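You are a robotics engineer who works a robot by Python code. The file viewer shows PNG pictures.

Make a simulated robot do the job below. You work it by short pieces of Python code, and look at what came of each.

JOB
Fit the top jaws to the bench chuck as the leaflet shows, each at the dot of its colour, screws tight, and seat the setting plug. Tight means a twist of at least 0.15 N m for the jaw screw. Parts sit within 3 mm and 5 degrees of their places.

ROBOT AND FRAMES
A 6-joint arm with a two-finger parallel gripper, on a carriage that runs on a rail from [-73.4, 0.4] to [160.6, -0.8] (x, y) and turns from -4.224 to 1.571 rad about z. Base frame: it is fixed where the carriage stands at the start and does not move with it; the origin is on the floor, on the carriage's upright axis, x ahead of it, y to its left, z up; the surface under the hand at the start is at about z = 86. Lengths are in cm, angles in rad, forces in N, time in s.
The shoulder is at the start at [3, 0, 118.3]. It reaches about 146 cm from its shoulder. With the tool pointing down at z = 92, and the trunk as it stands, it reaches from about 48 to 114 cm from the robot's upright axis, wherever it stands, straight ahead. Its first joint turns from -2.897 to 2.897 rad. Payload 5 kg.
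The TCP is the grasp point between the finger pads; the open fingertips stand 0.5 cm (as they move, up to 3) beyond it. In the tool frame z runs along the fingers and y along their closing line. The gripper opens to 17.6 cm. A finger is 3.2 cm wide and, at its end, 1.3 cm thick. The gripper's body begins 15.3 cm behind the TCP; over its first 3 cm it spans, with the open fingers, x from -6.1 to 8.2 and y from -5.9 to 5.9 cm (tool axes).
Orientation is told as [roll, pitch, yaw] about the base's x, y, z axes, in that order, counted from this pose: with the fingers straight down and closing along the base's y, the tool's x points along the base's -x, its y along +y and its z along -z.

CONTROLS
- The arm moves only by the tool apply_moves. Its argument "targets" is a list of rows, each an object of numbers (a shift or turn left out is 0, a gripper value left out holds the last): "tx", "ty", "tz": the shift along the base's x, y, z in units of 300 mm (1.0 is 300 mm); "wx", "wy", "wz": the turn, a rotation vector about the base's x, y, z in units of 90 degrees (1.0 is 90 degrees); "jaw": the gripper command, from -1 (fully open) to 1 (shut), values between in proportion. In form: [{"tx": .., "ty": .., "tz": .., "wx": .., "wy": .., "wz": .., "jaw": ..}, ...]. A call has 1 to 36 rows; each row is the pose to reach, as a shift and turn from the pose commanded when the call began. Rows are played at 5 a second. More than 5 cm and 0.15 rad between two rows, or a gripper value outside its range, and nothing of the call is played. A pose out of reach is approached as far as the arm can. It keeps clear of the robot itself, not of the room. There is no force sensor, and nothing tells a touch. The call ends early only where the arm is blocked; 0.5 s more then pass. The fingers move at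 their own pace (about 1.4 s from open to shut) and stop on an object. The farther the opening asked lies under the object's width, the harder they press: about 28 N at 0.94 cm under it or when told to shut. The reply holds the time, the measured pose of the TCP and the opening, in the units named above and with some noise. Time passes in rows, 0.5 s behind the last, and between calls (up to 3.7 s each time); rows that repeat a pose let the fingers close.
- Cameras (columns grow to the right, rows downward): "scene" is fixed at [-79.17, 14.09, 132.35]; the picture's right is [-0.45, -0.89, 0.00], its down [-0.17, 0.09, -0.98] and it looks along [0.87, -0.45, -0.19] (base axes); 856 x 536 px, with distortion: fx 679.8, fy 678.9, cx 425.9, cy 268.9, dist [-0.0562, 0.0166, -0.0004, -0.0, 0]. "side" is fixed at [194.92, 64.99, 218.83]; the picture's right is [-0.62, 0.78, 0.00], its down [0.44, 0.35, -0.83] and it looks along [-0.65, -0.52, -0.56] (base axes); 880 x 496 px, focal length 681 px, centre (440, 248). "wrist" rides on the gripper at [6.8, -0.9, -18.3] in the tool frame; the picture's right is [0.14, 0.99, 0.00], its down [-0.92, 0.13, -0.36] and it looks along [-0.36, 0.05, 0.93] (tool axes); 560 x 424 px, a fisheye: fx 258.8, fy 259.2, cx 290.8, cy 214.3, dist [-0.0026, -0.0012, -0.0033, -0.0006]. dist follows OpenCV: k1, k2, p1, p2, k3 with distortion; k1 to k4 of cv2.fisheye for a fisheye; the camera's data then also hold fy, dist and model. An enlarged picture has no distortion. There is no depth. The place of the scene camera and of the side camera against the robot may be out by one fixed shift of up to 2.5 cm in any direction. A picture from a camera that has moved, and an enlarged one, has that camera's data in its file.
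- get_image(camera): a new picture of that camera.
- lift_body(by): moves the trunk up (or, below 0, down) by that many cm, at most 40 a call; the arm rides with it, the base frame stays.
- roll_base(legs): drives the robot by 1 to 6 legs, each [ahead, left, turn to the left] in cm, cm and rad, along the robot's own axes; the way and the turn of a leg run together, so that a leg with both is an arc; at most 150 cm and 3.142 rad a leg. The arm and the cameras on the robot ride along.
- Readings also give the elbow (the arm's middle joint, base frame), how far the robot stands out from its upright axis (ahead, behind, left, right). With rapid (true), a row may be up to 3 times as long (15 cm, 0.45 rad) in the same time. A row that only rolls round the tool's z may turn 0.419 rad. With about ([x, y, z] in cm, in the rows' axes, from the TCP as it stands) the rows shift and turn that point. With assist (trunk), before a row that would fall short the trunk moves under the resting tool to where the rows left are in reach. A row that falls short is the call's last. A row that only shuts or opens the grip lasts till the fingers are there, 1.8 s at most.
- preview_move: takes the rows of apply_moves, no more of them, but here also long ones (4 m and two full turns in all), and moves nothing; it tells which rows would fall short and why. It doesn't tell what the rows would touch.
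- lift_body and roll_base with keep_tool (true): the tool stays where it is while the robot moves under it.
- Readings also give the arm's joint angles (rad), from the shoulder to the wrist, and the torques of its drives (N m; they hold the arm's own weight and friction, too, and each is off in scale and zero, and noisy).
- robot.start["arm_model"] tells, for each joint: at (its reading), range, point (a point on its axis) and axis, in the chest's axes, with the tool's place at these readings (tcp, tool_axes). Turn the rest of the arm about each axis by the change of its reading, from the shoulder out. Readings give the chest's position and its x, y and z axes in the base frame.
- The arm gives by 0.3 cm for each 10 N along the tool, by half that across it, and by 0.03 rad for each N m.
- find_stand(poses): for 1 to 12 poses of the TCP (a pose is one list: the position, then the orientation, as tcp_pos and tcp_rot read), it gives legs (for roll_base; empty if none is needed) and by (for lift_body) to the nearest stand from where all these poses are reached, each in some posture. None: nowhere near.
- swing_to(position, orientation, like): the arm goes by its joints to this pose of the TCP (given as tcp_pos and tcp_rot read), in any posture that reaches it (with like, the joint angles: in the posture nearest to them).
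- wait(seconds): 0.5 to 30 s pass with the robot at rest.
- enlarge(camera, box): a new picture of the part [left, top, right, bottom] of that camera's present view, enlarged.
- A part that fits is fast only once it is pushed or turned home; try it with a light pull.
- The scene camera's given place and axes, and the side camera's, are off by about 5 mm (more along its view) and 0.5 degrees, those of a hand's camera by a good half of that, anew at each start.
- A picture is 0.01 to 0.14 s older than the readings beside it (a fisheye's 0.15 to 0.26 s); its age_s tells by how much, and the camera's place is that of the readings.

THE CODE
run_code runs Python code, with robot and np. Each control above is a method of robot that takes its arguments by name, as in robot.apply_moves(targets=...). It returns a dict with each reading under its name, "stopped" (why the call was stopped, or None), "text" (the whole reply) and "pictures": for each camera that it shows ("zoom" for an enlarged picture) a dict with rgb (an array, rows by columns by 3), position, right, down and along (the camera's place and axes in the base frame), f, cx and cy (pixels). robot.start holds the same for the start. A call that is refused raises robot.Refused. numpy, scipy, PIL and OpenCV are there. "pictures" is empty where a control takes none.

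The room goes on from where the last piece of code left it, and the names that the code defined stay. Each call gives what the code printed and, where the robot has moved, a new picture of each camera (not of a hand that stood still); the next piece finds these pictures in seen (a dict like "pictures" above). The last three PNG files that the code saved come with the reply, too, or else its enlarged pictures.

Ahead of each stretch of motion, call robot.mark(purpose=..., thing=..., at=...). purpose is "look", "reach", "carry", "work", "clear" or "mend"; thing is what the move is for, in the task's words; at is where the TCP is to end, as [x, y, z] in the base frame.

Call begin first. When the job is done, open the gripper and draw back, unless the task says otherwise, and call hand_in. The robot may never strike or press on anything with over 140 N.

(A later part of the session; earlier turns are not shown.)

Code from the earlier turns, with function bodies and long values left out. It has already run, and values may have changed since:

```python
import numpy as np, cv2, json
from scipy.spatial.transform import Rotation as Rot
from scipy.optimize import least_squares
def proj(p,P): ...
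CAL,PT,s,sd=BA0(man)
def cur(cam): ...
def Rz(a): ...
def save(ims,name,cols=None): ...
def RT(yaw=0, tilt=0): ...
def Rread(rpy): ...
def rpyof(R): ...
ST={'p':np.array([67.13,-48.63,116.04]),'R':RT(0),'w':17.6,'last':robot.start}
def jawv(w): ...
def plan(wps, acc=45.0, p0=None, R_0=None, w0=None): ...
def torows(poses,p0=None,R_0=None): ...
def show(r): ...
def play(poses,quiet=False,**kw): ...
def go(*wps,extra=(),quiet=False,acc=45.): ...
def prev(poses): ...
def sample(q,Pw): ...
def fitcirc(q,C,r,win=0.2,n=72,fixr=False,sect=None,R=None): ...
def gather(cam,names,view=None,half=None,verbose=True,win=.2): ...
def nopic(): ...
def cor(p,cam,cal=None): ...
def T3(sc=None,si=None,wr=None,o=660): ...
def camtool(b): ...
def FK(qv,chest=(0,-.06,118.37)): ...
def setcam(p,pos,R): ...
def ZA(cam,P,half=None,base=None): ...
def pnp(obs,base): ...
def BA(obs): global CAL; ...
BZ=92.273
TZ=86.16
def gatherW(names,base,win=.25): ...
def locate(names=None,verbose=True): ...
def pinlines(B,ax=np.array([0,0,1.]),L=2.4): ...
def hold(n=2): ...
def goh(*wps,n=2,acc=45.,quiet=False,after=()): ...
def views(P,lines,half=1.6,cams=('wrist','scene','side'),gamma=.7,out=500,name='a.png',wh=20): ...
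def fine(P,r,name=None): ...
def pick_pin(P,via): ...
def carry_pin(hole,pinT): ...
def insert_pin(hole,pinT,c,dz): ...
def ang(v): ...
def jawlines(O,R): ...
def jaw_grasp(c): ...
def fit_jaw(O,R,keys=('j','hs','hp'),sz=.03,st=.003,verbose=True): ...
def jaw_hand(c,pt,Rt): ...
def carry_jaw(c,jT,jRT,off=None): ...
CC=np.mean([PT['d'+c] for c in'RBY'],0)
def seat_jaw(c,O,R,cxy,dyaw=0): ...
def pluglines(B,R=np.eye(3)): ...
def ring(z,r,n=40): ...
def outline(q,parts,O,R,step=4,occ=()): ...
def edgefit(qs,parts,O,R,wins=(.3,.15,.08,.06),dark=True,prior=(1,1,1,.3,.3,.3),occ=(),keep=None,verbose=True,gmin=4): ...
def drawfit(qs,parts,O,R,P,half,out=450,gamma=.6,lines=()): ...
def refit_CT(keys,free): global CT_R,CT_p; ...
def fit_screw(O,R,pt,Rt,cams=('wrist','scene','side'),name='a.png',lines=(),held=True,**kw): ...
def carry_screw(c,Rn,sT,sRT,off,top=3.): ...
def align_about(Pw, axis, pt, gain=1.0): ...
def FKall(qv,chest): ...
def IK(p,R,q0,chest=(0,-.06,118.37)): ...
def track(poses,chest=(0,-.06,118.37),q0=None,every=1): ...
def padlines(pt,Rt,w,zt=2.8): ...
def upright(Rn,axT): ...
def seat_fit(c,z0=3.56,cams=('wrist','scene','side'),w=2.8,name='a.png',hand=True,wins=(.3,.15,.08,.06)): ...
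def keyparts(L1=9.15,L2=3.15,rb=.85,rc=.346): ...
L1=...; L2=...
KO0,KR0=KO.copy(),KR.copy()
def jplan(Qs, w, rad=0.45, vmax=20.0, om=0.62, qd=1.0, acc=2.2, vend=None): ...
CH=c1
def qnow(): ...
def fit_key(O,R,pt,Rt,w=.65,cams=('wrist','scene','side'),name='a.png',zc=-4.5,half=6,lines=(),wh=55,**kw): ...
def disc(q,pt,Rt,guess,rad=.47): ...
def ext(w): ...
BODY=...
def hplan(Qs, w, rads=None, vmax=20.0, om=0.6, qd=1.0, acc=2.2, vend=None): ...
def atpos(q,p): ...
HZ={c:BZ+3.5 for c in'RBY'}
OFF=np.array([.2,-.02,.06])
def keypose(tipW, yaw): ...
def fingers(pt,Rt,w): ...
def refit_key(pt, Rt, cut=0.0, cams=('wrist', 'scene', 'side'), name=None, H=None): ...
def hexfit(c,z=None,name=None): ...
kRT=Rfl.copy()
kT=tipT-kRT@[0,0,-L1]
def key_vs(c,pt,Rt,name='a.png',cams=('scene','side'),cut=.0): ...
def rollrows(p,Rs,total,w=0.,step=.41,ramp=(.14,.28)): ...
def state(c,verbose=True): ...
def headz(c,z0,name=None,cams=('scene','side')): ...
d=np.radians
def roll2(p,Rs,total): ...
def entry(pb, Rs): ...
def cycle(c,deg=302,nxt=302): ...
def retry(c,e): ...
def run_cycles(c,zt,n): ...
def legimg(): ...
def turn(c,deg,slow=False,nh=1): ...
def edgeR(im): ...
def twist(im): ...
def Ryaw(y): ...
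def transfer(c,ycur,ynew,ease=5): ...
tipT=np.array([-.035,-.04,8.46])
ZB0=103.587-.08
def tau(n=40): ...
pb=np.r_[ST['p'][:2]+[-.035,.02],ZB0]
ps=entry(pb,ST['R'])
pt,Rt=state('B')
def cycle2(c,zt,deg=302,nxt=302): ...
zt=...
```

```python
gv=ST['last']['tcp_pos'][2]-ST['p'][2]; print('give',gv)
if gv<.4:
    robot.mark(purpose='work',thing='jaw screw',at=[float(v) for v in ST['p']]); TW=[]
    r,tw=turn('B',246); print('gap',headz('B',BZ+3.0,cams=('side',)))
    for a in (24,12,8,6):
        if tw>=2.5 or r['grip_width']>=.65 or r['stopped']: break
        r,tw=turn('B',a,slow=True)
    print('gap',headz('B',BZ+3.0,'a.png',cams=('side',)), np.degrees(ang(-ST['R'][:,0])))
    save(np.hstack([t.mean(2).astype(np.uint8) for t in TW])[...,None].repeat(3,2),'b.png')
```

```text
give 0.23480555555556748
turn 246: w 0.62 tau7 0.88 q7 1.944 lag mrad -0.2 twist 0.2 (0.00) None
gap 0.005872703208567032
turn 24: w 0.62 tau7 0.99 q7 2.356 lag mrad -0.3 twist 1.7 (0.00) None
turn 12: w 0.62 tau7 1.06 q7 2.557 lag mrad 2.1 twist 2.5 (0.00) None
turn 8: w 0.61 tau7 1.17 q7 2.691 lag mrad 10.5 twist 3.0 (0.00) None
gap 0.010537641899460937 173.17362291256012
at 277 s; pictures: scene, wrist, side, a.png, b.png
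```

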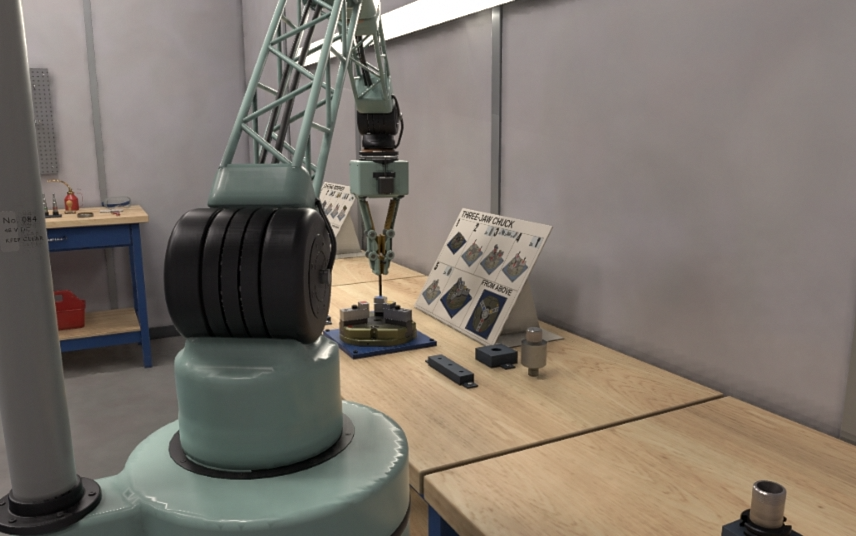

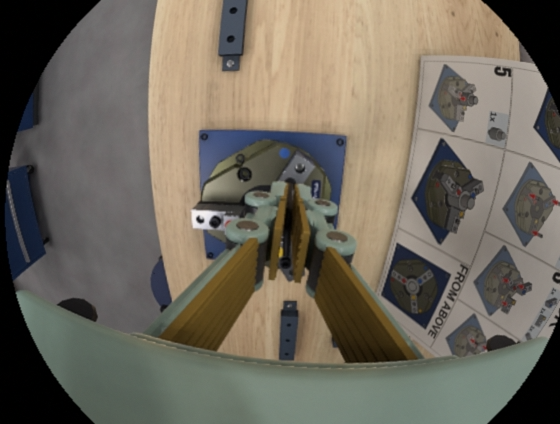

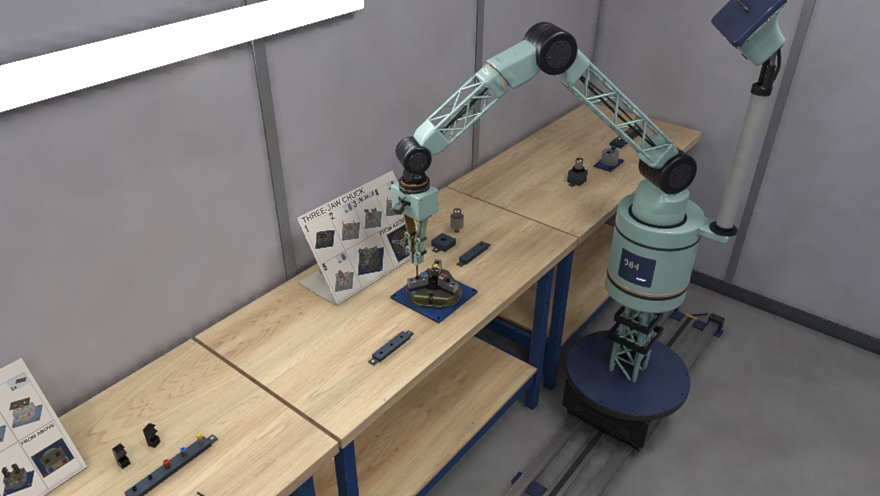

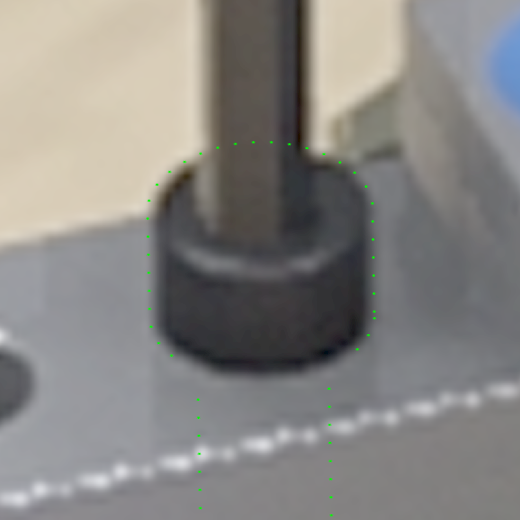

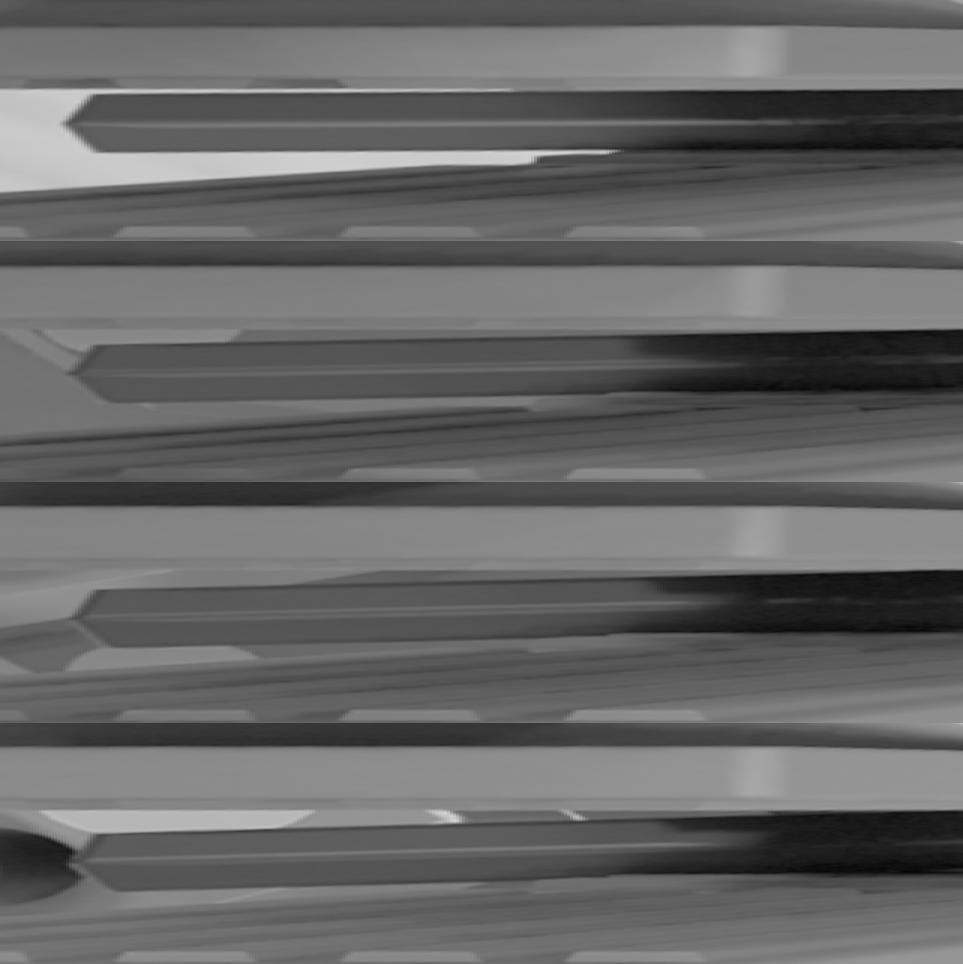

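```python
print(BODY,kT,kRT,KO0,KR0,L1,L2,qnow())
print({k:np.round(v,2).tolist() for k,v in PT.items()})
print([ (j['range']) for j in robot.start['arm_model']['joints']] if 'joints' in robot.start['arm_model'] else robot.start['arm_model'])
```

```text
[[ -6.1  -5.9 -15.3]
 [ -6.1  -5.9 -24. ]
 [ -6.1   5.9 -15.3]
 [ -6.1   5.9 -24. ]
 [  8.2  -5.9 -15.3]
 [  8.2  -5.9 -24. ]
 [  8.2   5.9 -15.3]
 [  8.2   5.9 -24. ]
 [ -6.5  -6.5 -33.3]
 [ -6.5   6.5 -33.3]
 [  6.5  -6.5 -33.3]
 [  6.5   6.5 -33.3]] [-0.129 -0.04  -0.585] [[-1.    0.   -0.01]
 [ 0.    1.    0.  ]
 [ 0.01  0.   -1.  ]] [ 33.495 -30.945  86.471] [[-0.021 -0.001 -1.   ]
 [-1.    -0.001  0.021]
 [-0.001  1.    -0.001]] 9.135511469282203 3.238501687494986 [0.553 0.753 0.    1.501 0.001 0.89  2.707]
{'C': [60.62, -42.88, 91.1], 'blk': [35.56, -58.72, 88.76], 'dB': [64.06, -44.86, 92.29], 'dR': [60.63, -38.85, 92.29], 'dY': [57.14, -44.84, 92.29], 'jB': [87.66, -55.07, 89.58], 'jR': [73.76, -54.98, 89.58], 'jY': [96.84, -43.46, 89.58], 'keym': [37.9, -31.1, 86.73], 'pB': [67.17, -46.68, 92.27], 'pR': [60.65, -35.25, 92.27], 'pY': [54.02, -46.61, 92.27], 'pin1': [67.42, -55.65, 88.52], 'pin2': [74.09, -35.83, 88.49], 'pin3': [67.3, -29.95, 88.47], 'plug': [25.22, -60.65, 95.55], 'r1a': [83.21, -36.96, 87.47], 'r1b': [87.61, -36.98, 87.47], 'r1c': [92.0, -37.01, 87.47], 'r2a': [38.01, -46.74, 88.06], 'r2b': [33.62, -46.72, 88.06], 'r2c': [29.23, -46.7, 88.06], 'sB': [65.45, -45.67, 92.27], 'sR': [60.64, -37.25, 92.27], 'sY': [55.75, -45.62, 92.27], 'scr1': [47.91, -40.44, 89.89], 'scr2': [30.58, -53.82, 89.93], 'bY': [55.05, -48.44, 91.1], 'bR': [58.55, -35.23, 91.1], 'bB': [68.22, -44.87, 91.1], 'hsR': [75.44, -53.66, 88.36], 'hpR': [77.01, -52.43, 88.36], 'hpB': [84.11, -57.18, 88.36], 'hsB': [85.83, -56.16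, 88.36], 'hpY': [92.86, -42.42, 88.36], 'hsY': [94.79, -42.92, 88.36], 'JB': [63.56, -44.57, 95.69], 'PB': [67.11, -46.66, 94.47], 'SB': [65.39, -45.65, 94.47], 'JY': [57.66, -44.58, 95.69], 'PY': [54.07, -46.61, 94.47], 'SY': [55.81, -45.63, 94.47], 'JR': [60.61, -39.38, 95.69], 'PR': [60.64, -35.26, 94.47], 'SR': [60.63, -37.26, 94.47]}
{'at': [0.64822, 0.56304, 0.0, 1.57638, 0.0, 1.00199, -0.64822], 'range': [[-2.86234, 2.86234], [-1.46608, 2.05949], [0.0, 0.0], [0.03491, 2.56563], [-2.86234, 2.86234], [-2.00713, 2.00713], [-3.00197, 3.00197]], 'point': [[3.0, 0.0, -17.8], [3.0, 0.0, 0.0], [11.29, -6.28, 16.48], [33.67, -23.23, 52.53], [45.72, -32.35, 48.22], [67.2, -48.62, 30.99], [67.21, -48.62, 23.99]], 'axis': [[0.0, 0.0, -1.0], [0.6037, 0.7972, 0.0], [0.0, 0.0, 0.0], [0.6037, 0.7972, 0.0], [0.6717, -0.5087, -0.5385], [0.6037, 0.7972, 0.0], [0.0001, -0.0001, -1.0]], 'slides': [False, False, False, False, False, False, False], 'tcp': [67.21, -48.63, -2.31], 'tool_axes': [[-1.0, -0.0001, -0.0001], [-0.0001, 1.0, -0.0001], [0.0001, -0.0001, -1.0]]}
at 277 s; pictures: none, as the robot has not moved
```

```python
kT=np.array([-.129,-.04,-.675])
hx=np.array([[np.cos(a),np.sin(a)] for a in np.radians(np.arange(0,360,60))])*.346
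KV=np.array([[x,y,-L1] for x,y in hx]+[[L2,y,x] for x,y in hx]+[[x,y,0] for x,y in hx]+[[0,y,x] for x,y in hx])
def layp(theta,delta=0.,pitch=0.,sh=(0,0)):
    Rf=Rz(d(delta))@KR0; mid=KO0+KR0@[L2*.13,0,-L1*.37]; Of=mid-Rf@[L2*.13,0,-L1*.37]+np.r_[sh,0]
    A=Of+Rf@[L2,0,0]; B=Of+Rf@[0,0,-L1]; u=(B-A)/np.linalg.norm(B-A); Q=Rot.from_rotvec(u*d(theta)).as_matrix()
    O=A+Q@(Of-A); R=Q@Rf
    if pitch: 
        n=np.cross([0,0,1],u); Q=Rot.from_rotvec(n*d(pitch)).as_matrix(); O=B+Q@(O-B); R=Q@R
    V=O+KV@R.T; O=O+[0,0,TZ-V[:,2].min()]; V=O+KV@R.T
    Rt=R@kRT.T; pt=O-Rt@kT
    return pt,Rt,O,R,V[:6,2].min()-TZ,V[6:12,2].min()-TZ
q0=qnow()
for th in(90,80,72):
  for de in(-20,0,15):
    for pi in (0,3):
        pt,Rt,O,R,a,b=layp(th,de,pi)
        out=[]
        for qs in([1.2,.9,0,2.2,1.5,1.2,1.5],[1.2,.9,0,2.2,-1.5,-1.2,-1.5],[1.2,.9,0,2.2,-1.5,1.2,-2.5]):
            q,e,m=IK(pt,Rt,np.array(qs),CH); out.append((q.round(2).tolist(),round(e,2),round(m,2)))
        print(th,de,pi,pt.round(1),'tips %.2f %.2f'%(a,b),'fing',[round(min(f[:,2].min() for f in fingers(pt,Rt,w)[::2])-TZ,2) for w in(.6,3,7)],[round(min(f[:,2].min() for f in fingers(pt,Rt,w)[1::2])-TZ,2) for w in(.6,3,7)],'body %.1f'%((pt+BODY@Rt.T)[:,2].min()-TZ))
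        if pi==0: print('     ',out)
```

```text
90 -20 0 [ 34.5 -32.9  89.4] tips 0.00 0.20 fing [np.float64(0.89), np.float64(0.78), np.float64(0.72)] [np.float64(1.67), np.float64(1.55), np.float64(1.5)] body 2.8
      [([1.22, 1.17, 0.0, 2.68, 2.08, 1.54, -0.65], np.float64(0.0), np.float64(-0.12)), ([1.21, 1.17, 0.0, 2.68, -1.06, -1.54, -3.79], np.float64(0.0), np.float64(-0.79)), ([1.21, 1.17, 0.0, 2.68, -1.06, -1.54, -3.79], np.float64(0.0), np.float64(-0.79))]
90 -20 3 [ 34.6 -32.9  89.8] tips 0.00 0.68 fing [np.float64(1.21), np.float64(1.07), np.float64(1.01)] [np.float64(2.13), np.float64(2.0), np.float64(1.94)] body 4.0
90 0 0 [ 35.1 -33.7  89.4] tips 0.00 0.20 fing [np.float64(0.89), np.float64(0.78), np.float64(0.72)] [np.float64(1.67), np.float64(1.55), np.float64(1.5)] body 2.8
      [([1.26, 1.06, 0.0, 2.46, 1.7, 1.24, -0.4], np.float64(0.0), np.float64(0.11)), ([1.26, 1.06, 0.0, 2.46, -1.44, -1.24, -3.54], np.float64(0.0), np.float64(-0.54)), ([1.26, 1.06, 0.0, 2.46, -1.44, -1.24, -3.54], np.float64(0.0), np.float64(-0.54))]
90 0 3 [ 35.3 -33.6  89.8] tips 0.00 0.68 fing [np.float64(1.21), np.float64(1.07), np.float64(1.01)] [np.float64(2.13), np.float64(2.0), np.float64(1.94)] body 4.0
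90 15 0 [ 35.7 -34.1  89.4] tips 0.00 0.20 fing [np.float64(0.89), np.float64(0.78), np.float64(0.72)] [np.float64(1.67), np.float64(1.55), np.float64(1.5)] body 2.8
      [([1.23, 1.03, 0.0, 2.28, 1.4, 1.19, -0.18], np.float64(0.0), np.float64(0.28)), ([1.23, 1.03, 0.0, 2.28, -1.74, -1.19, -3.32], np.float64(0.0), np.float64(-0.32)), ([1.23, 1.03, 0.0, 2.28, -1.74, -1.19, -3.32], np.float64(0.0), np.float64(-0.32))]
90 15 3 [ 35.9 -34.   89.8] tips 0.00 0.68 fing [np.float64(1.21), np.float64(1.07), np.float64(1.01)] [np.float64(2.13), np.float64(2.0), np.float64(1.94)] body 4.0
80 -20 0 [ 34.5 -32.4  89.4] tips 0.00 0.20 fing [np.float64(0.6), np.float64(0.28), np.float64(-0.12)] [np.float64(1.14), np.float64(0.81), np.float64(0.42)] body 1.7
      [([1.19, 1.22, 0.0, 2.73, 2.15, 1.65, -0.88], np.float64(0.0), np.float64(-0.16)), ([1.19, 1.22, 0.0, 2.73, -0.99, -1.65, -4.02], np.float64(0.0), np.float64(-1.02)), ([1.19, 1.22, 0.0, 2.73, -0.99, -1.65, -4.02], np.float64(0.0), np.float64(-1.02))]
80 -20 3 [ 34.6 -32.4  89.8] tips 0.00 0.68 fing [np.float64(0.92), np.float64(0.58), np.float64(0.18)] [np.float64(1.6), np.float64(1.26), np.float64(0.86)] body 3.0
80 0 0 [ 34.9 -33.2  89.4] tips 0.00 0.20 fing [np.float64(0.6), np.float64(0.28), np.float64(-0.12)] [np.float64(1.14), np.float64(0.81), np.float64(0.42)] body 1.7
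      [([1.26, 1.08, 0.0, 2.51, 1.77, 1.29, -0.65], np.float64(0.0), np.float64(0.06)), ([1.26, 1.08, 0.0, 2.51, -1.37, -1.29, -3.79], np.float64(0.0), np.float64(-0.79)), ([1.26, 1.08, 0.0, 2.51, -1.37, -1.29, -3.79], np.float64(0.0), np.float64(-0.79))]
80 0 3 [ 35.1 -33.1  89.8] tips 0.00 0.68 fing [np.float64(0.92), np.float64(0.58), np.float64(0.18)] [np.float64(1.6), np.float64(1.26), np.float64(0.86)] body 3.0
80 15 0 [ 35.5 -33.6  89.4] tips 0.00 0.20 fing [np.float64(0.6), np.float64(0.28), np.float64(-0.12)] [np.float64(1.14), np.float64(0.81), np.float64(0.42)] body 1.7
      [([1.24, 1.04, 0.0, 2.33, 1.47, 1.19, -0.42], np.float64(0.0), np.float64(0.23)), ([1.24, 1.04, 0.0, 2.33, -1.67, -1.19, -3.57], np.float64(0.0), np.float64(-0.56)), ([1.24, 1.04, 0.0, 2.33, -1.67, -1.19, -3.57], np.float64(0.0), np.float64(-0.56))]
80 15 3 [ 35.6 -33.5  89.8] tips 0.00 0.68 fing [np.float64(0.92), np.float64(0.58), np.float64(0.18)] [np.float64(1.6), np.float64(1.26), np.float64(0.86)] body 3.0
72 -20 0 [ 34.5 -32.   89.3] tips 0.00 0.15 fing [np.float64(0.36), np.float64(-0.13), np.float64(-0.79)] [np.float64(0.68), np.float64(0.2), np.float64(-0.47)] body 0.8
      [([1.16, 1.26, 0.0, 2.75, 2.19, 1.74, -1.05], np.float64(0.0), np.float64(-0.19)), ([1.16, 1.26, 0.0, 2.75, -0.95, -1.74, -4.2], np.float64(0.0), np.float64(-1.19)), ([1.16, 1.26, 0.0, 2.75, -0.95, -1.74, -4.2], np.float64(0.0), np.float64(-1.19))]
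72 -20 3 [ 34.6 -32.   89.7] tips 0.00 0.65 fing [np.float64(0.67), np.float64(0.17), np.float64(-0.5)] [np.float64(1.14), np.float64(0.65), np.float64(-0.03)] body 2.1
72 0 0 [ 34.8 -32.8  89.3] tips 0.00 0.15 fing [np.float64(0.36), np.float64(-0.13), np.float64(-0.79)] [np.float64(0.68), np.float64(0.2), np.float64(-0.47)] body 0.8
      [([1.26, 1.1, 0.0, 2.54, 1.83, 1.33, -0.85], np.float64(0.0), np.float64(0.02)), ([1.26, 1.1, 0.0, 2.54, -1.32, -1.33, -3.99], np.float64(0.0), np.float64(-0.99)), ([1.26, 1.1, 0.0, 2.54, -1.32, -1.33, -3.99], np.float64(0.0), np.float64(-0.99))]
72 0 3 [ 35.  -32.8  89.7] tips 0.00 0.65 fing [np.float64(0.67), np.float64(0.17), np.float64(-0.5)] [np.float64(1.14), np.float64(0.65), np.float64(-0.03)] body 2.1
72 15 0 [ 35.2 -33.3  89.3] tips 0.00 0.15 fing [np.float64(0.36), np.float64(-0.13), np.float64(-0.79)] [np.float64(0.68), np.float64(0.2), np.float64(-0.47)] body 0.8
      [([1.25, 1.05, 0.0, 2.37, 1.52, 1.21, -0.62], np.float64(0.0), np.float64(0.2)), ([1.25, 1.05, 0.0, 2.37, -1.62, -1.21, -3.77], np.float64(0.0), np.float64(-0.76)), ([1.25, 1.05, 0.0, 2.37, -1.62, -1.21, -3.77], np.float64(0.0), np.float64(-0.76))]
72 15 3 [ 35.4 -33.2  89.7] tips 0.00 0.65 fing [np.float64(0.67), np.float64(0.17), np.float64(-0.5)] [np.float64(1.14), np.float64(0.65), np.float64(-0.03)] body 2.1
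at 277 s; pictures: none, as the robot has not moved
```

```python
def hit(cam,u,v,z):
    c=cor(cur(cam),cam)
    f=lambda x:(proj(c,[x[0],x[1],z])[0]-[u,v]); return least_squares(f,[0,-45.]).x
print('neighbours',hit('side',577,180,TZ),hit('side',608,163,TZ),hit('scene',768,483,TZ+8))
pL,RL,OL,RKL,a,b=layp(77,6,0.); print(pL,a,b,[round(min(f[:,2].min() for f in fingers(pL,RL,w))-TZ,2) for w in(.6,2,3)])
p0=ST['p'].copy(); Re=ST['R']@Rz(-d(5)); pc=pL-OFF
first=[(p0+[0,0,.05],Re,0.),(p0+[0,0,.45],Re,0.)]
Rm=Rot.from_rotvec(Rot.from_matrix(RL@Re.T).as_rotvec()*.93).as_matrix()@Re
ps=first+plan([dict(p=p0+[0,0,3.6],R=Re,v=12,r=2.),dict(p=[39.5,-35,99.5],R=Rm,v=22,r=7,om=.62),dict(p=pc+[0,0,1.3],R=RL,v=12,om=.5)],p0=p0+[0,0,.45],R_0=Re)
T=track(ps,CH,q0=qnow())
for (p,R,w),t in zip(ps,T):
    V=p+OFF+(kT+KV@kRT.T)@R.T; F=np.vstack(fingers(p+OFF,R,.6)); B=p+BODY@R.T; i=V[:,2].argmin(); _,_,J=FKall(t[:7],CH)
    print(p.round(1),t.round(2)[[0,1,3,4,5,6,8]],'key low',V[i].round(1),'rC %.1f'%np.linalg.norm(V[i,:2]-CC[:2]),'fing %.1f body %.1f'%(F[:,2].min(),B[:,2].min()),'wrist',J[5].round(0))
prev(ps)
```

```text
neighbours [-38.407 -45.648] [-61.002 -42.825] [-34.037 -50.035]
[ 35.079 -33.239  89.345] 0.0 0.18417305433568743 [np.float64(0.51), np.float64(0.28), np.float64(0.13)]
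[ 65.3 -45.6 103.1] [0.55 0.75 1.5  0.   0.89 2.62 0.38] key low [ 65.1 -45.6  94.7] rC 5.3 fing 100.7 body 118.4 wrist [ 65. -46. 136.]
[ 65.3 -45.6 103.5] [0.55 0.75 1.5  0.   0.9  2.62 0.38] key low [ 65.1 -45.6  95.1] rC 5.3 fing 101.1 body 118.8 wrist [ 65. -46. 137.]
[ 65.3 -45.6 104.4] [0.55 0.74 1.49 0.   0.91 2.62 0.38] key low [ 65.1 -45.6  96. ] rC 5.3 fing 102.0 body 119.7 wrist [ 65. -46. 138.]
[ 64.5 -45.3 106.3] [0.56 0.7  1.54 0.03 0.88 2.58 0.43] key low [ 64.6 -45.2  97.9] rC 4.6 fing 103.8 body 121.3 wrist [ 63. -45. 140.]
[ 62.  -44.3 105.8] [0.6  0.64 1.69 0.14 0.7  2.41 0.59] key low [ 63.1 -44.2  97.4] rC 2.8 fing 103.2 body 120.0 wrist [ 57. -45. 139.]
[ 59.6 -43.3 105.1] [0.63 0.59 1.83 0.33 0.55 2.16 0.74] key low [ 61.5 -43.1  96.9] rC 1.0 fing 102.4 body 118.3 wrist [ 51. -44. 137.]
[ 57.1 -42.3 104.4] [0.68 0.56 1.96 0.64 0.44 1.78 0.61] key low [ 60.  -41.9  96.4] rC 1.1 fing 101.6 body 116.5 wrist [ 45. -44. 136.]
[ 54.7 -41.3 103.7] [0.73 0.54 2.07 1.06 0.41 1.27 0.49] key low [ 58.4 -40.8  96.1] rC 3.1 fing 100.8 body 114.5 wrist [ 40. -43. 133.]
[ 52.2 -40.3 103.1] [0.79 0.54 2.17 1.44 0.47 0.79 0.39] key low [ 56.7 -39.5  95.8] rC 5.1 fing 100.1 body 112.3 wrist [ 34. -43. 131.]
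[ 49.8 -39.3 102.4] [0.86 0.55 2.26 1.67 0.59 0.43 0.3 ] key low [ 55.  -38.3  95.7] rC 7.2 fing 99.4 body 109.9 wrist [ 29. -43. 128.]
[ 47.4 -38.2 101.7] [0.93 0.59 2.34 1.78 0.73 0.18 0.23] key low [ 53.2 -37.   95.6] rC 9.4 fing 98.8 body 107.5 wrist [ 24. -43. 125.]
[ 45.1 -37.3 101.1] [0.99 0.63 2.39 1.81 0.87 0.01 0.18] key low [ 51.5 -35.8  95.6] rC 11.5 fing 98.2 body 105.2 wrist [ 20. -44. 122.]
[ 43.1 -36.5 100.3] [ 1.05  0.69  2.43  1.8   0.98 -0.13  0.14] key low [ 49.9 -34.7  95.4] rC 13.4 fing 97.5 body 102.9 wrist [ 16. -44. 119.]
[ 41.  -35.6  99.2] [ 1.11  0.76  2.45  1.77  1.08 -0.27  0.11] key low [ 48.1 -33.6  94.8] rC 15.6 fing 96.4 body 100.2 wrist [ 13. -44. 115.]
[ 38.8 -34.7  97.3] [ 1.17  0.84  2.47  1.73  1.17 -0.4   0.1 ] key low [ 46.2 -32.4  93.5] rC 17.8 fing 94.6 body 97.0 wrist [ 10. -44. 111.]
[ 37.3 -34.2  95.3] [ 1.21  0.91  2.47  1.7   1.21 -0.48  0.09] key low [ 44.8 -31.7  91.8] rC 19.3 fing 92.6 body 94.3 wrist [  8. -44. 108.]
[ 36.3 -33.7  93.2] [ 1.23  0.97  2.47  1.69  1.22 -0.55  0.1 ] key low [ 43.8 -31.3  89.9] rC 20.4 fing 90.6 body 91.9 wrist [  7. -44. 105.]
[ 35.3 -33.4  91.3] [ 1.25  1.02  2.47  1.67  1.24 -0.6   0.1 ] key low [ 42.9 -30.8  88.1] rC 21.4 fing 88.7 body 89.6 wrist [  6. -44. 103.]
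[ 34.9 -33.2  90.6] [ 1.26  1.04  2.46  1.67  1.24 -0.62  0.1 ] key low [ 42.5 -30.7  87.5] rC 21.8 fing 88.0 body 88.8 wrist [  5. -44. 102.]
19 every row is in reach
at 277 s; pictures: scene, wrist, side
```

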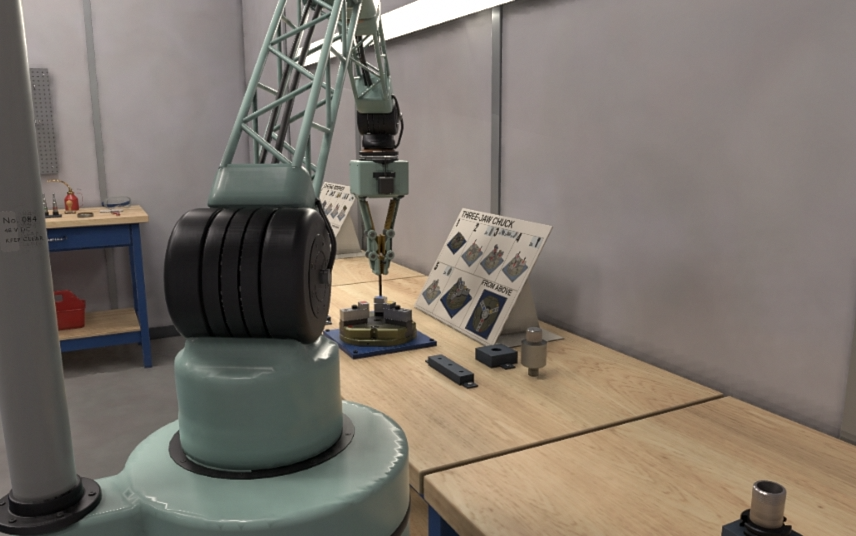

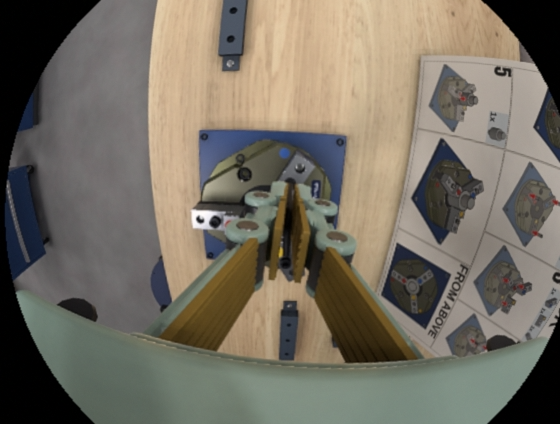

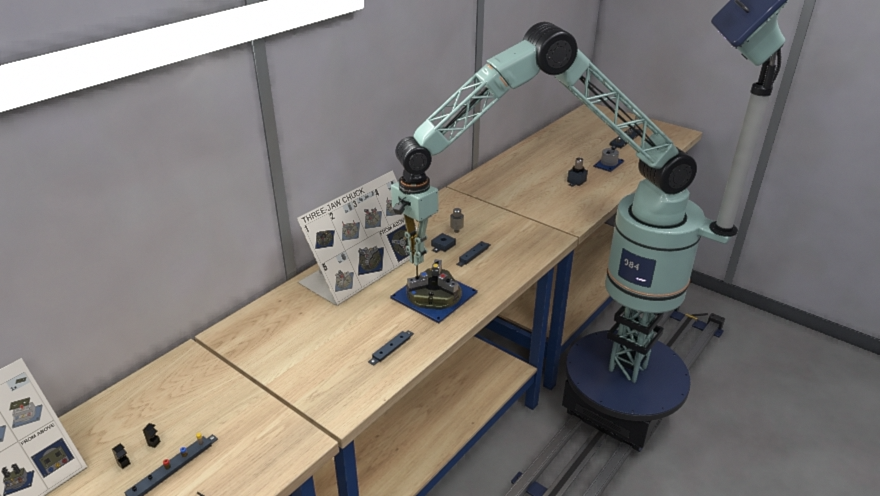

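```python
qa=IK(p0+[0,0,.45],Re,qnow(),CH)[0]; qb=IK(p0+[0,0,5.2],Re,qa,CH)[0]; qe=IK(pc+[0,0,1.3],RL,T[-1,:7],CH)[0]
qm=qb+(qe-qb)*.86; qm=atpos(qm,[38.5,-35,101.5])
pp,qq=hplan([qa,qb,qm,qe],0.,rads=[0,2.6,9,0],vmax=20,om=.62,qd=1.5,vend=1.2)
ps=first+pp; print(pp[-1][0]-pc)
def report(ps,T):
    for (p,R,w),t in zip(ps,T):
        V=p+OFF+(kT+KV@kRT.T)@R.T; F=np.vstack(fingers(p+OFF,R,.6)); B=p+BODY@R.T; i=V[:,2].argmin(); _,_,J=FKall(t[:7],CH)
        print(p.round(1),t.round(2)[[0,1,3,4,5,6,8]],'key low',V[i].round(1),'rC %.1f'%np.linalg.norm(V[i,:2]-CC[:2]),'fing %.1f body %.1f'%(F[:,2].min(),B[:,2].min()),'wrist',J[5].round(0))
report(ps,track(ps,CH,q0=qnow())); prev(ps)
```

```text
[ 0.  -0.   1.3]
[ 65.3 -45.6 103.1] [0.55 0.75 1.5  0.   0.89 2.62 0.38] key low [ 65.1 -45.6  94.7] rC 5.3 fing 100.7 body 118.4 wrist [ 65. -46. 136.]
[ 65.3 -45.6 103.5] [0.55 0.75 1.5  0.   0.9  2.62 0.38] key low [ 65.1 -45.6  95.1] rC 5.3 fing 101.1 body 118.8 wrist [ 65. -46. 137.]
[ 65.3 -45.6 104.4] [0.55 0.74 1.49 0.   0.91 2.62 0.38] key low [ 65.1 -45.6  96. ] rC 5.3 fing 102.0 body 119.7 wrist [ 65. -46. 138.]
[ 65.2 -45.6 106.9] [0.56 0.72 1.48 0.01 0.95 2.6  0.4 ] key low [ 65.1 -45.8  98.5] rC 5.4 fing 104.5 body 122.2 wrist [ 65. -46. 140.]
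[ 63.5 -44.9 107.8] [0.59 0.7  1.49 0.1  0.98 2.43 0.57] key low [ 63.6 -44.5  99.4] rC 3.5 fing 105.2 body 122.4 wrist [ 63. -48. 141.]
[ 61.8 -44.3 107.4] [0.62 0.7  1.52 0.19 1.   2.26 0.74] key low [ 62.2 -43.2  99.1] rC 1.6 fing 104.7 body 121.2 wrist [ 61. -50. 140.]
[ 60.1 -43.6 107. ] [0.66 0.7  1.55 0.28 1.01 2.08 0.92] key low [ 60.7 -41.8  98.8] rC 1.0 fing 104.1 body 119.7 wrist [ 58. -52. 139.]
[ 58.4 -42.9 106.5] [0.7  0.69 1.59 0.37 1.03 1.9  0.97] key low [ 59.3 -40.5  98.5] rC 2.7 fing 103.5 body 118.1 wrist [ 55. -54. 138.]
[ 56.7 -42.2 106.1] [0.74 0.69 1.63 0.46 1.04 1.72 0.93] key low [ 57.9 -39.2  98.3] rC 4.5 fing 103.0 body 116.4 wrist [ 52. -55. 136.]
[ 54.9 -41.5 105.7] [0.78 0.69 1.68 0.56 1.06 1.54 0.88] key low [ 56.6 -37.9  98.2] rC 6.4 fing 102.4 body 114.7 wrist [ 49. -57. 134.]
[ 53.1 -40.8 105.2] [0.83 0.7  1.73 0.65 1.08 1.35 0.83] key low [ 55.4 -36.7  98.2] rC 8.1 fing 102.0 body 112.9 wrist [ 45. -58. 132.]
[ 51.3 -40.1 104.7] [0.87 0.7  1.79 0.75 1.09 1.16 0.77] key low [ 53.8 -35.4  98.2] rC 10.1 fing 101.5 body 111.1 wrist [ 41. -59. 130.]
[ 49.4 -39.3 104.3] [0.92 0.71 1.86 0.85 1.11 0.97 0.71] key low [ 52.6 -34.3  98.2] rC 11.7 fing 101.1 body 109.3 wrist [ 37. -60. 127.]
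[ 47.6 -38.6 103.8] [0.97 0.72 1.93 0.95 1.12 0.78 0.64] key low [ 51.4 -33.4  98.3] rC 13.2 fing 100.8 body 107.7 wrist [ 32. -60. 125.]
[ 45.6 -37.8 103.3] [1.02 0.73 2.01 1.05 1.14 0.58 0.56] key low [ 50.2 -32.6  98.3] rC 14.6 fing 100.4 body 106.1 wrist [ 28. -59. 122.]
[ 43.7 -37.  102.6] [1.07 0.75 2.1  1.16 1.16 0.37 0.47] key low [ 48.9 -32.   98.2] rC 16.0 fing 100.0 body 104.5 wrist [ 23. -57. 119.]
[ 41.6 -36.2 101.6] [1.12 0.78 2.19 1.27 1.18 0.15 0.38] key low [ 47.6 -31.5  97.7] rC 17.3 fing 99.1 body 102.5 wrist [ 18. -55. 116.]
[ 39.5 -35.3 100.2] [ 1.17  0.82  2.29  1.39  1.2  -0.08  0.28] key low [ 46.2 -31.2  96.7] rC 18.6 fing 97.6 body 99.6 wrist [ 14. -52. 113.]
[ 37.3 -34.4  97.5] [ 1.22  0.88  2.38  1.51  1.22 -0.32  0.18] key low [ 44.5 -31.   94.3] rC 20.0 fing 94.9 body 96.0 wrist [  9. -48. 109.]
[ 36.2 -33.9  94.5] [ 1.24  0.95  2.42  1.58  1.23 -0.46  0.14] key low [ 43.6 -30.8  91.4] rC 20.8 fing 91.9 body 92.8 wrist [  7. -46. 105.]
[ 35.5 -33.5  92.3] [ 1.25  1.    2.45  1.63  1.24 -0.55  0.12] key low [ 43.  -30.7  89.2] rC 21.4 fing 89.7 body 90.5 wrist [  6. -45. 103.]
[ 35.  -33.3  91. ] [ 1.26  1.03  2.46  1.66  1.24 -0.6   0.11] key low [ 42.6 -30.7  87.9] rC 21.7 fing 88.4 body 89.2 wrist [  6. -44. 102.]
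[ 34.9 -33.2  90.6] [ 1.26  1.04  2.46  1.67  1.24 -0.62  0.1 ] key low [ 42.5 -30.7  87.5] rC 21.8 fing 88.0 body 88.8 wrist [  5. -44. 102.]
23 every row is in reach
at 277 s; pictures: scene, wrist, side
```

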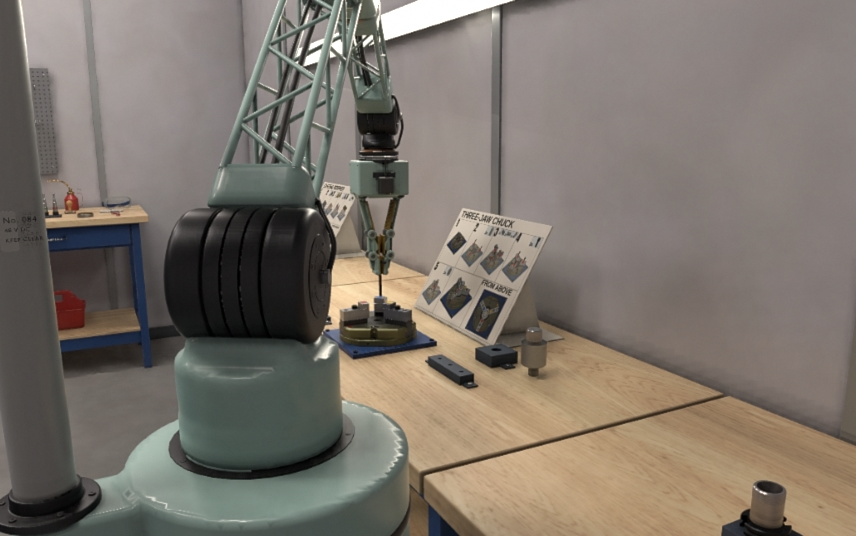

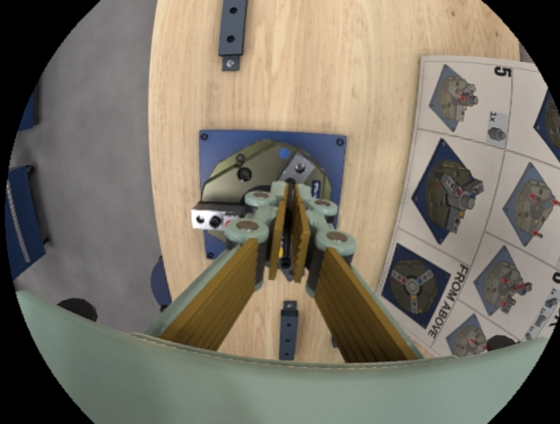

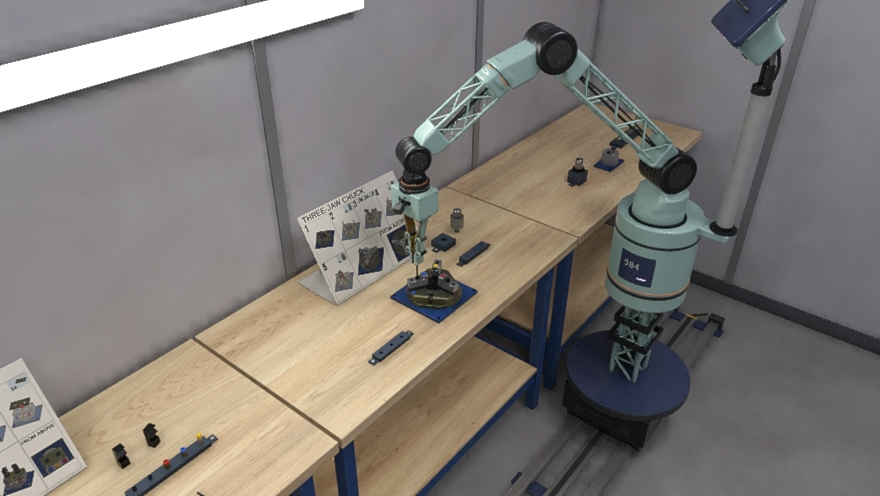

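```python
robot.mark(purpose='carry',thing='hex key',at=[float(v) for v in pc])
r=play(ps+[ps[-1]])
res=locate(); pt,Rt=res
O=pt+Rt@kT; R=Rt@kRT
O2,R2=fit_key(O,R,pt,Rt,w=.6,cams=('wrist','scene','side'),name='a.png',half=7)
V=O2+KV@R2.T; print('tips over table',V[:6,2].min()-TZ,V[6:12,2].min()-TZ,'in tool',Rt.T@(O2-pt),Rot.from_matrix(Rt.T@R2@kRT.T).as_rotvec(degrees=True))
```

```text
t 281.8 tcp [ 34.79 -33.2   90.78] d [-0.089  0.019  0.195] rot [0.593, 1.153, -2.163] e [-0.004  0.001  0.002] w 0.61 stop None 
  q [1.26, 1.037, 0.0, 2.463, 1.667, 1.239, -0.621] tau [3.81, -39.96, -6.45, 9.58, -0.93, 1.94, 0.88]
loc [] e -1.00 dx [0. 0. 0.] [0. 0. 0.] 
  tool [ 34.904 -33.14   90.515] -cmd [ 0.025  0.079 -0.07 ] rot-cmd(mrad) [-5.705  0.372 -4.731]
fit d [-0.258 -0.056  0.369] rot(deg) [0.276 0.747 0.768] n [39, 37, 35] med 0.49
tips over table 1.4310327933582556 1.7349929647907771 in tool [ 0.131 -0.008 -1.046] [ 1.016 -0.378  0.22 ]
at 282 s; pictures: scene, wrist, side, a.png
```

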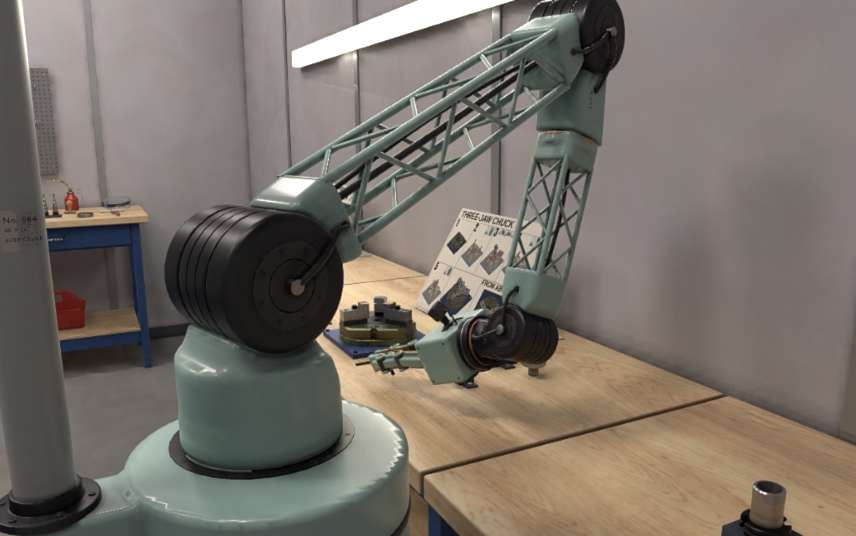

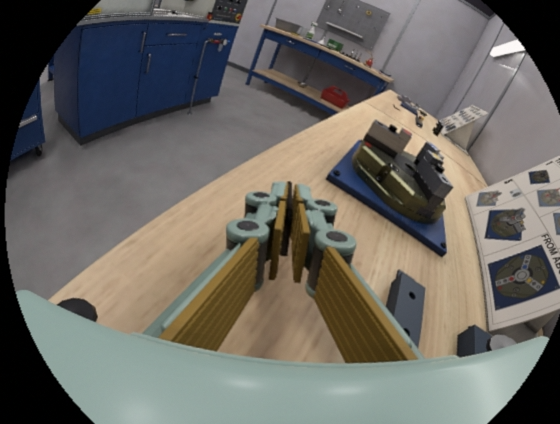

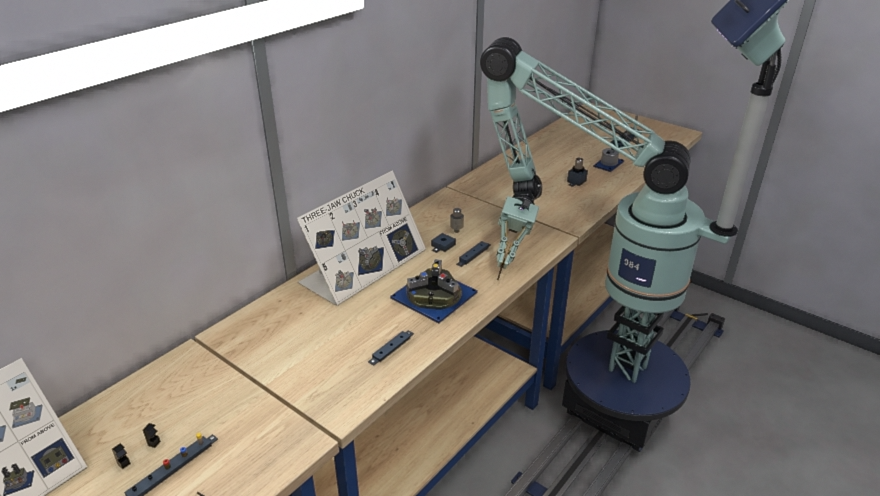

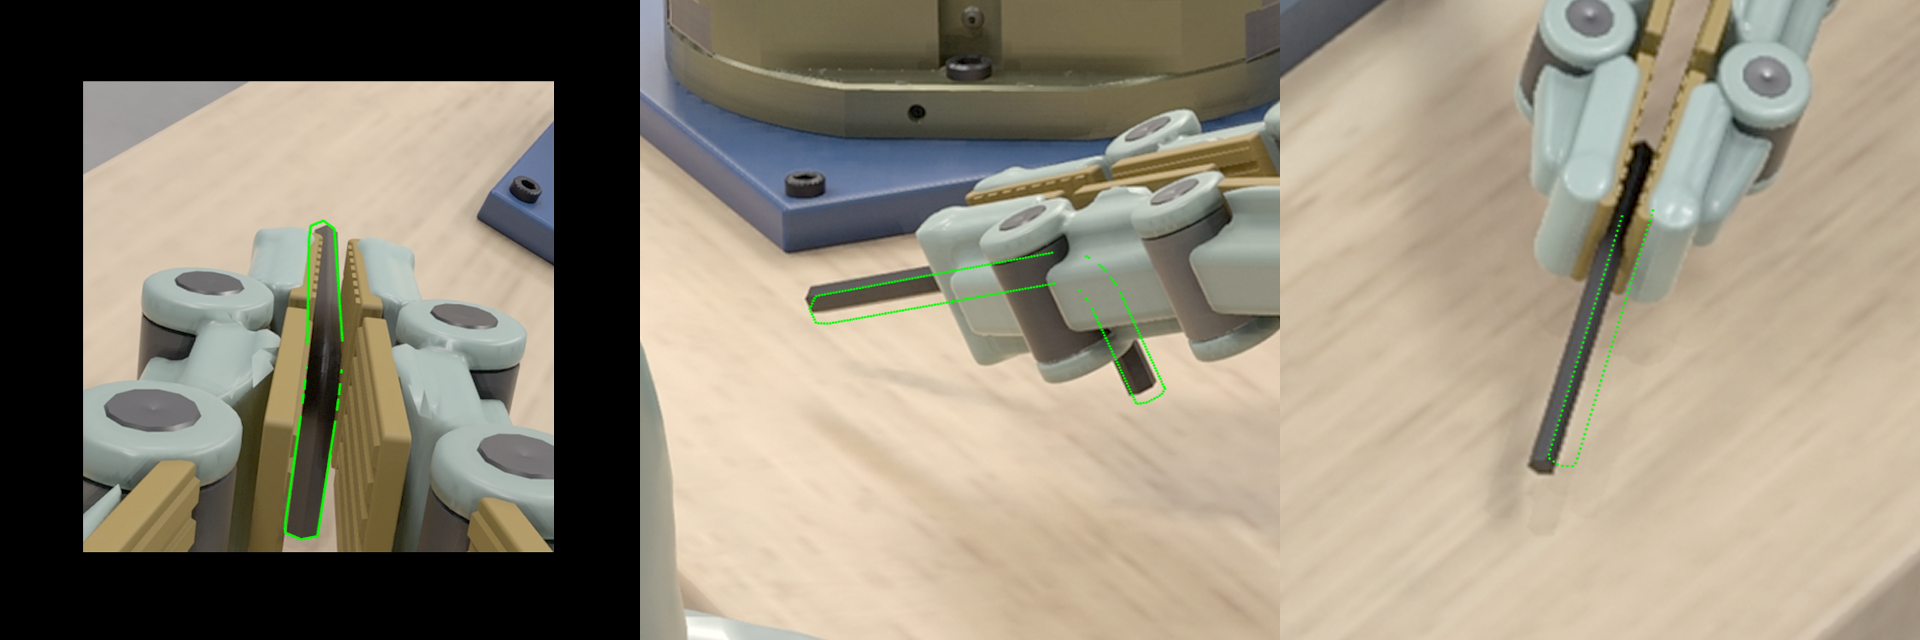

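```python
O3,R3=fit_key(O2+[.15,-.15,.25],R2,pt+[.1,-.2,.5],Rt,w=.6,cams=('scene','side'),name='a.png',half=7,wins=(.35,.2,.1,.07),prior=(.5,.5,.5,.02,.02,.02))
V=O3+KV@R3.T; print('tips over table',V[:6,2].min()-TZ,V[6:12,2].min()-TZ,'tool-cmd',O3-R3@kRT.T@kT-ST['p'],Rot.from_matrix(R3@kRT.T@ST['R'].T).as_rotvec(degrees=True))
```

```text
fit d [ 0.405  0.072 -0.268] rot(deg) [-0.522 -0.639 -0.286] n [109, 84] med 0.75
tips over table 1.4760985755496563 1.7158224275991358 tool-cmd [ 0.32  -0.049  0.279] [-0.575  0.13   0.209]
at 282 s; pictures: a.png
```

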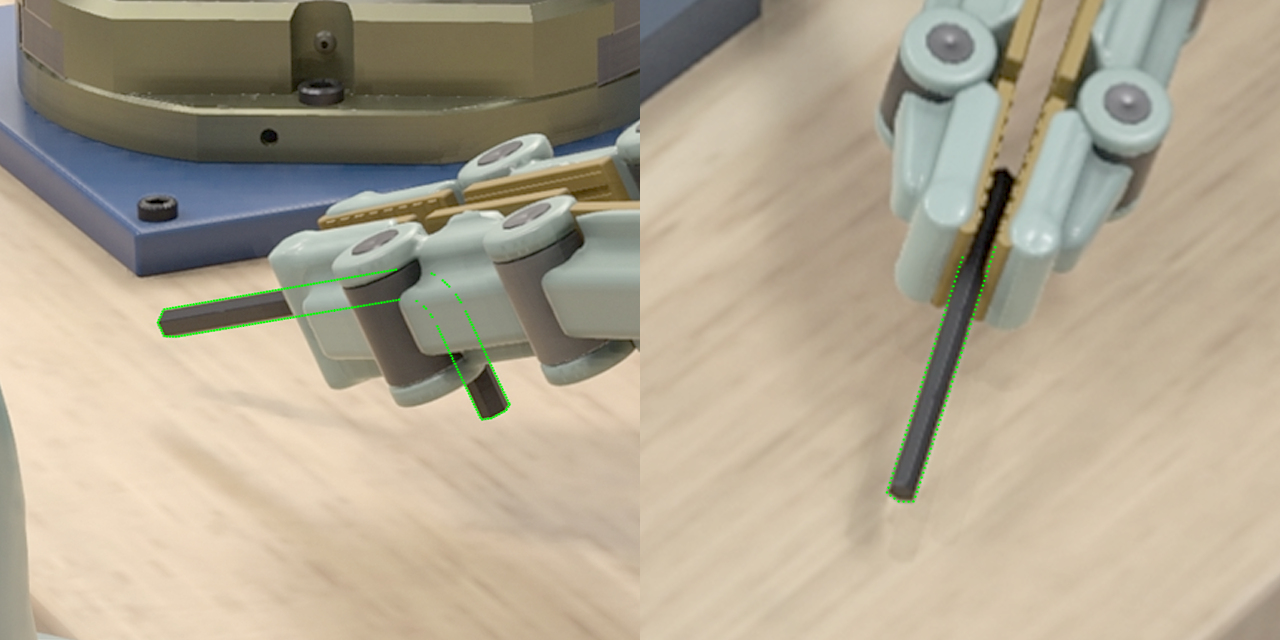

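```python
A=O3+R3@[L2,0,0]; B=O3+R3@[0,0,-L1]; u=(B-A); u[2]=0; u/=np.linalg.norm(u); n=np.cross([0,0,1],u)
offL=O3-R3@kRT.T@kT-ST['p']
Q=Rot.from_rotvec(n*d(-.8)).as_matrix(); p1=B+Q@(ST['p']+offL-B)-offL+[0,0,-1.49]; R1=Q@ST['R']
R2_=Rot.from_rotvec(u*d(13)).as_matrix()@R1; p2=p1+[0,0,.25]
for p,R,w in((p1,R1,.6),(p1,R1,1.8),(p2,R2_,7.6)): print([round(f[:,2].min()-TZ,2) for f in fingers(p+offL,R,w)],round((p+offL+BODY@R.T)[:,2].min()-TZ,2), R[2,1].round(3))
robot.mark(purpose='carry',thing='hex key',at=[float(v) for v in p1])
ps=plan([dict(p=p1,R=R1,v=3.5)],acc=15); r=play(ps)
O4,R4=fit_key(O3+[0,0,-1.5],Q@R3,p1+offL,R1,w=.6,cams=('scene','side'),name='a.png',half=7,wins=(.25,.1,.07),prior=(.5,.5,.5,.02,.02,.02))
V=O4+KV@R4.T; print('tips over table',V[:6,2].min()-TZ,V[6:12,2].min()-TZ, 'lean',np.degrees(np.arcsin(R4[2,1])))
```

```text
[np.float64(0.89), np.float64(1.61), np.float64(0.46), np.float64(0.87)] 1.08 0.224
[np.float64(0.96), np.float64(1.68), np.float64(0.26), np.float64(0.67)] 1.08 0.224
[np.float64(0.85), np.float64(1.59), np.float64(0.86), np.float64(1.6)] 2.65 -0.001
t 282.8 tcp [ 34.84 -33.32  89.23] d [-0.002 -0.084  0.246] rot [0.614, 1.168, -2.145] e [-0.002 -0.001  0.001] w 0.61 stop None 
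  q [1.264, 1.077, 0.0, 2.445, 1.662, 1.255, -0.641] tau [3.22, -41.24, -4.67, 9.29, -0.77, 2.08, 0.86]
fit d [ 0.043 -0.013 -0.004] rot(deg) [ 0.067 -0.092  0.152] n [90, 77] med 0.62
tips over table 0.10690441997462585 0.19697299749407193 lean 13.392372148976833
at 283 s; pictures: scene, wrist, side, a.png
```

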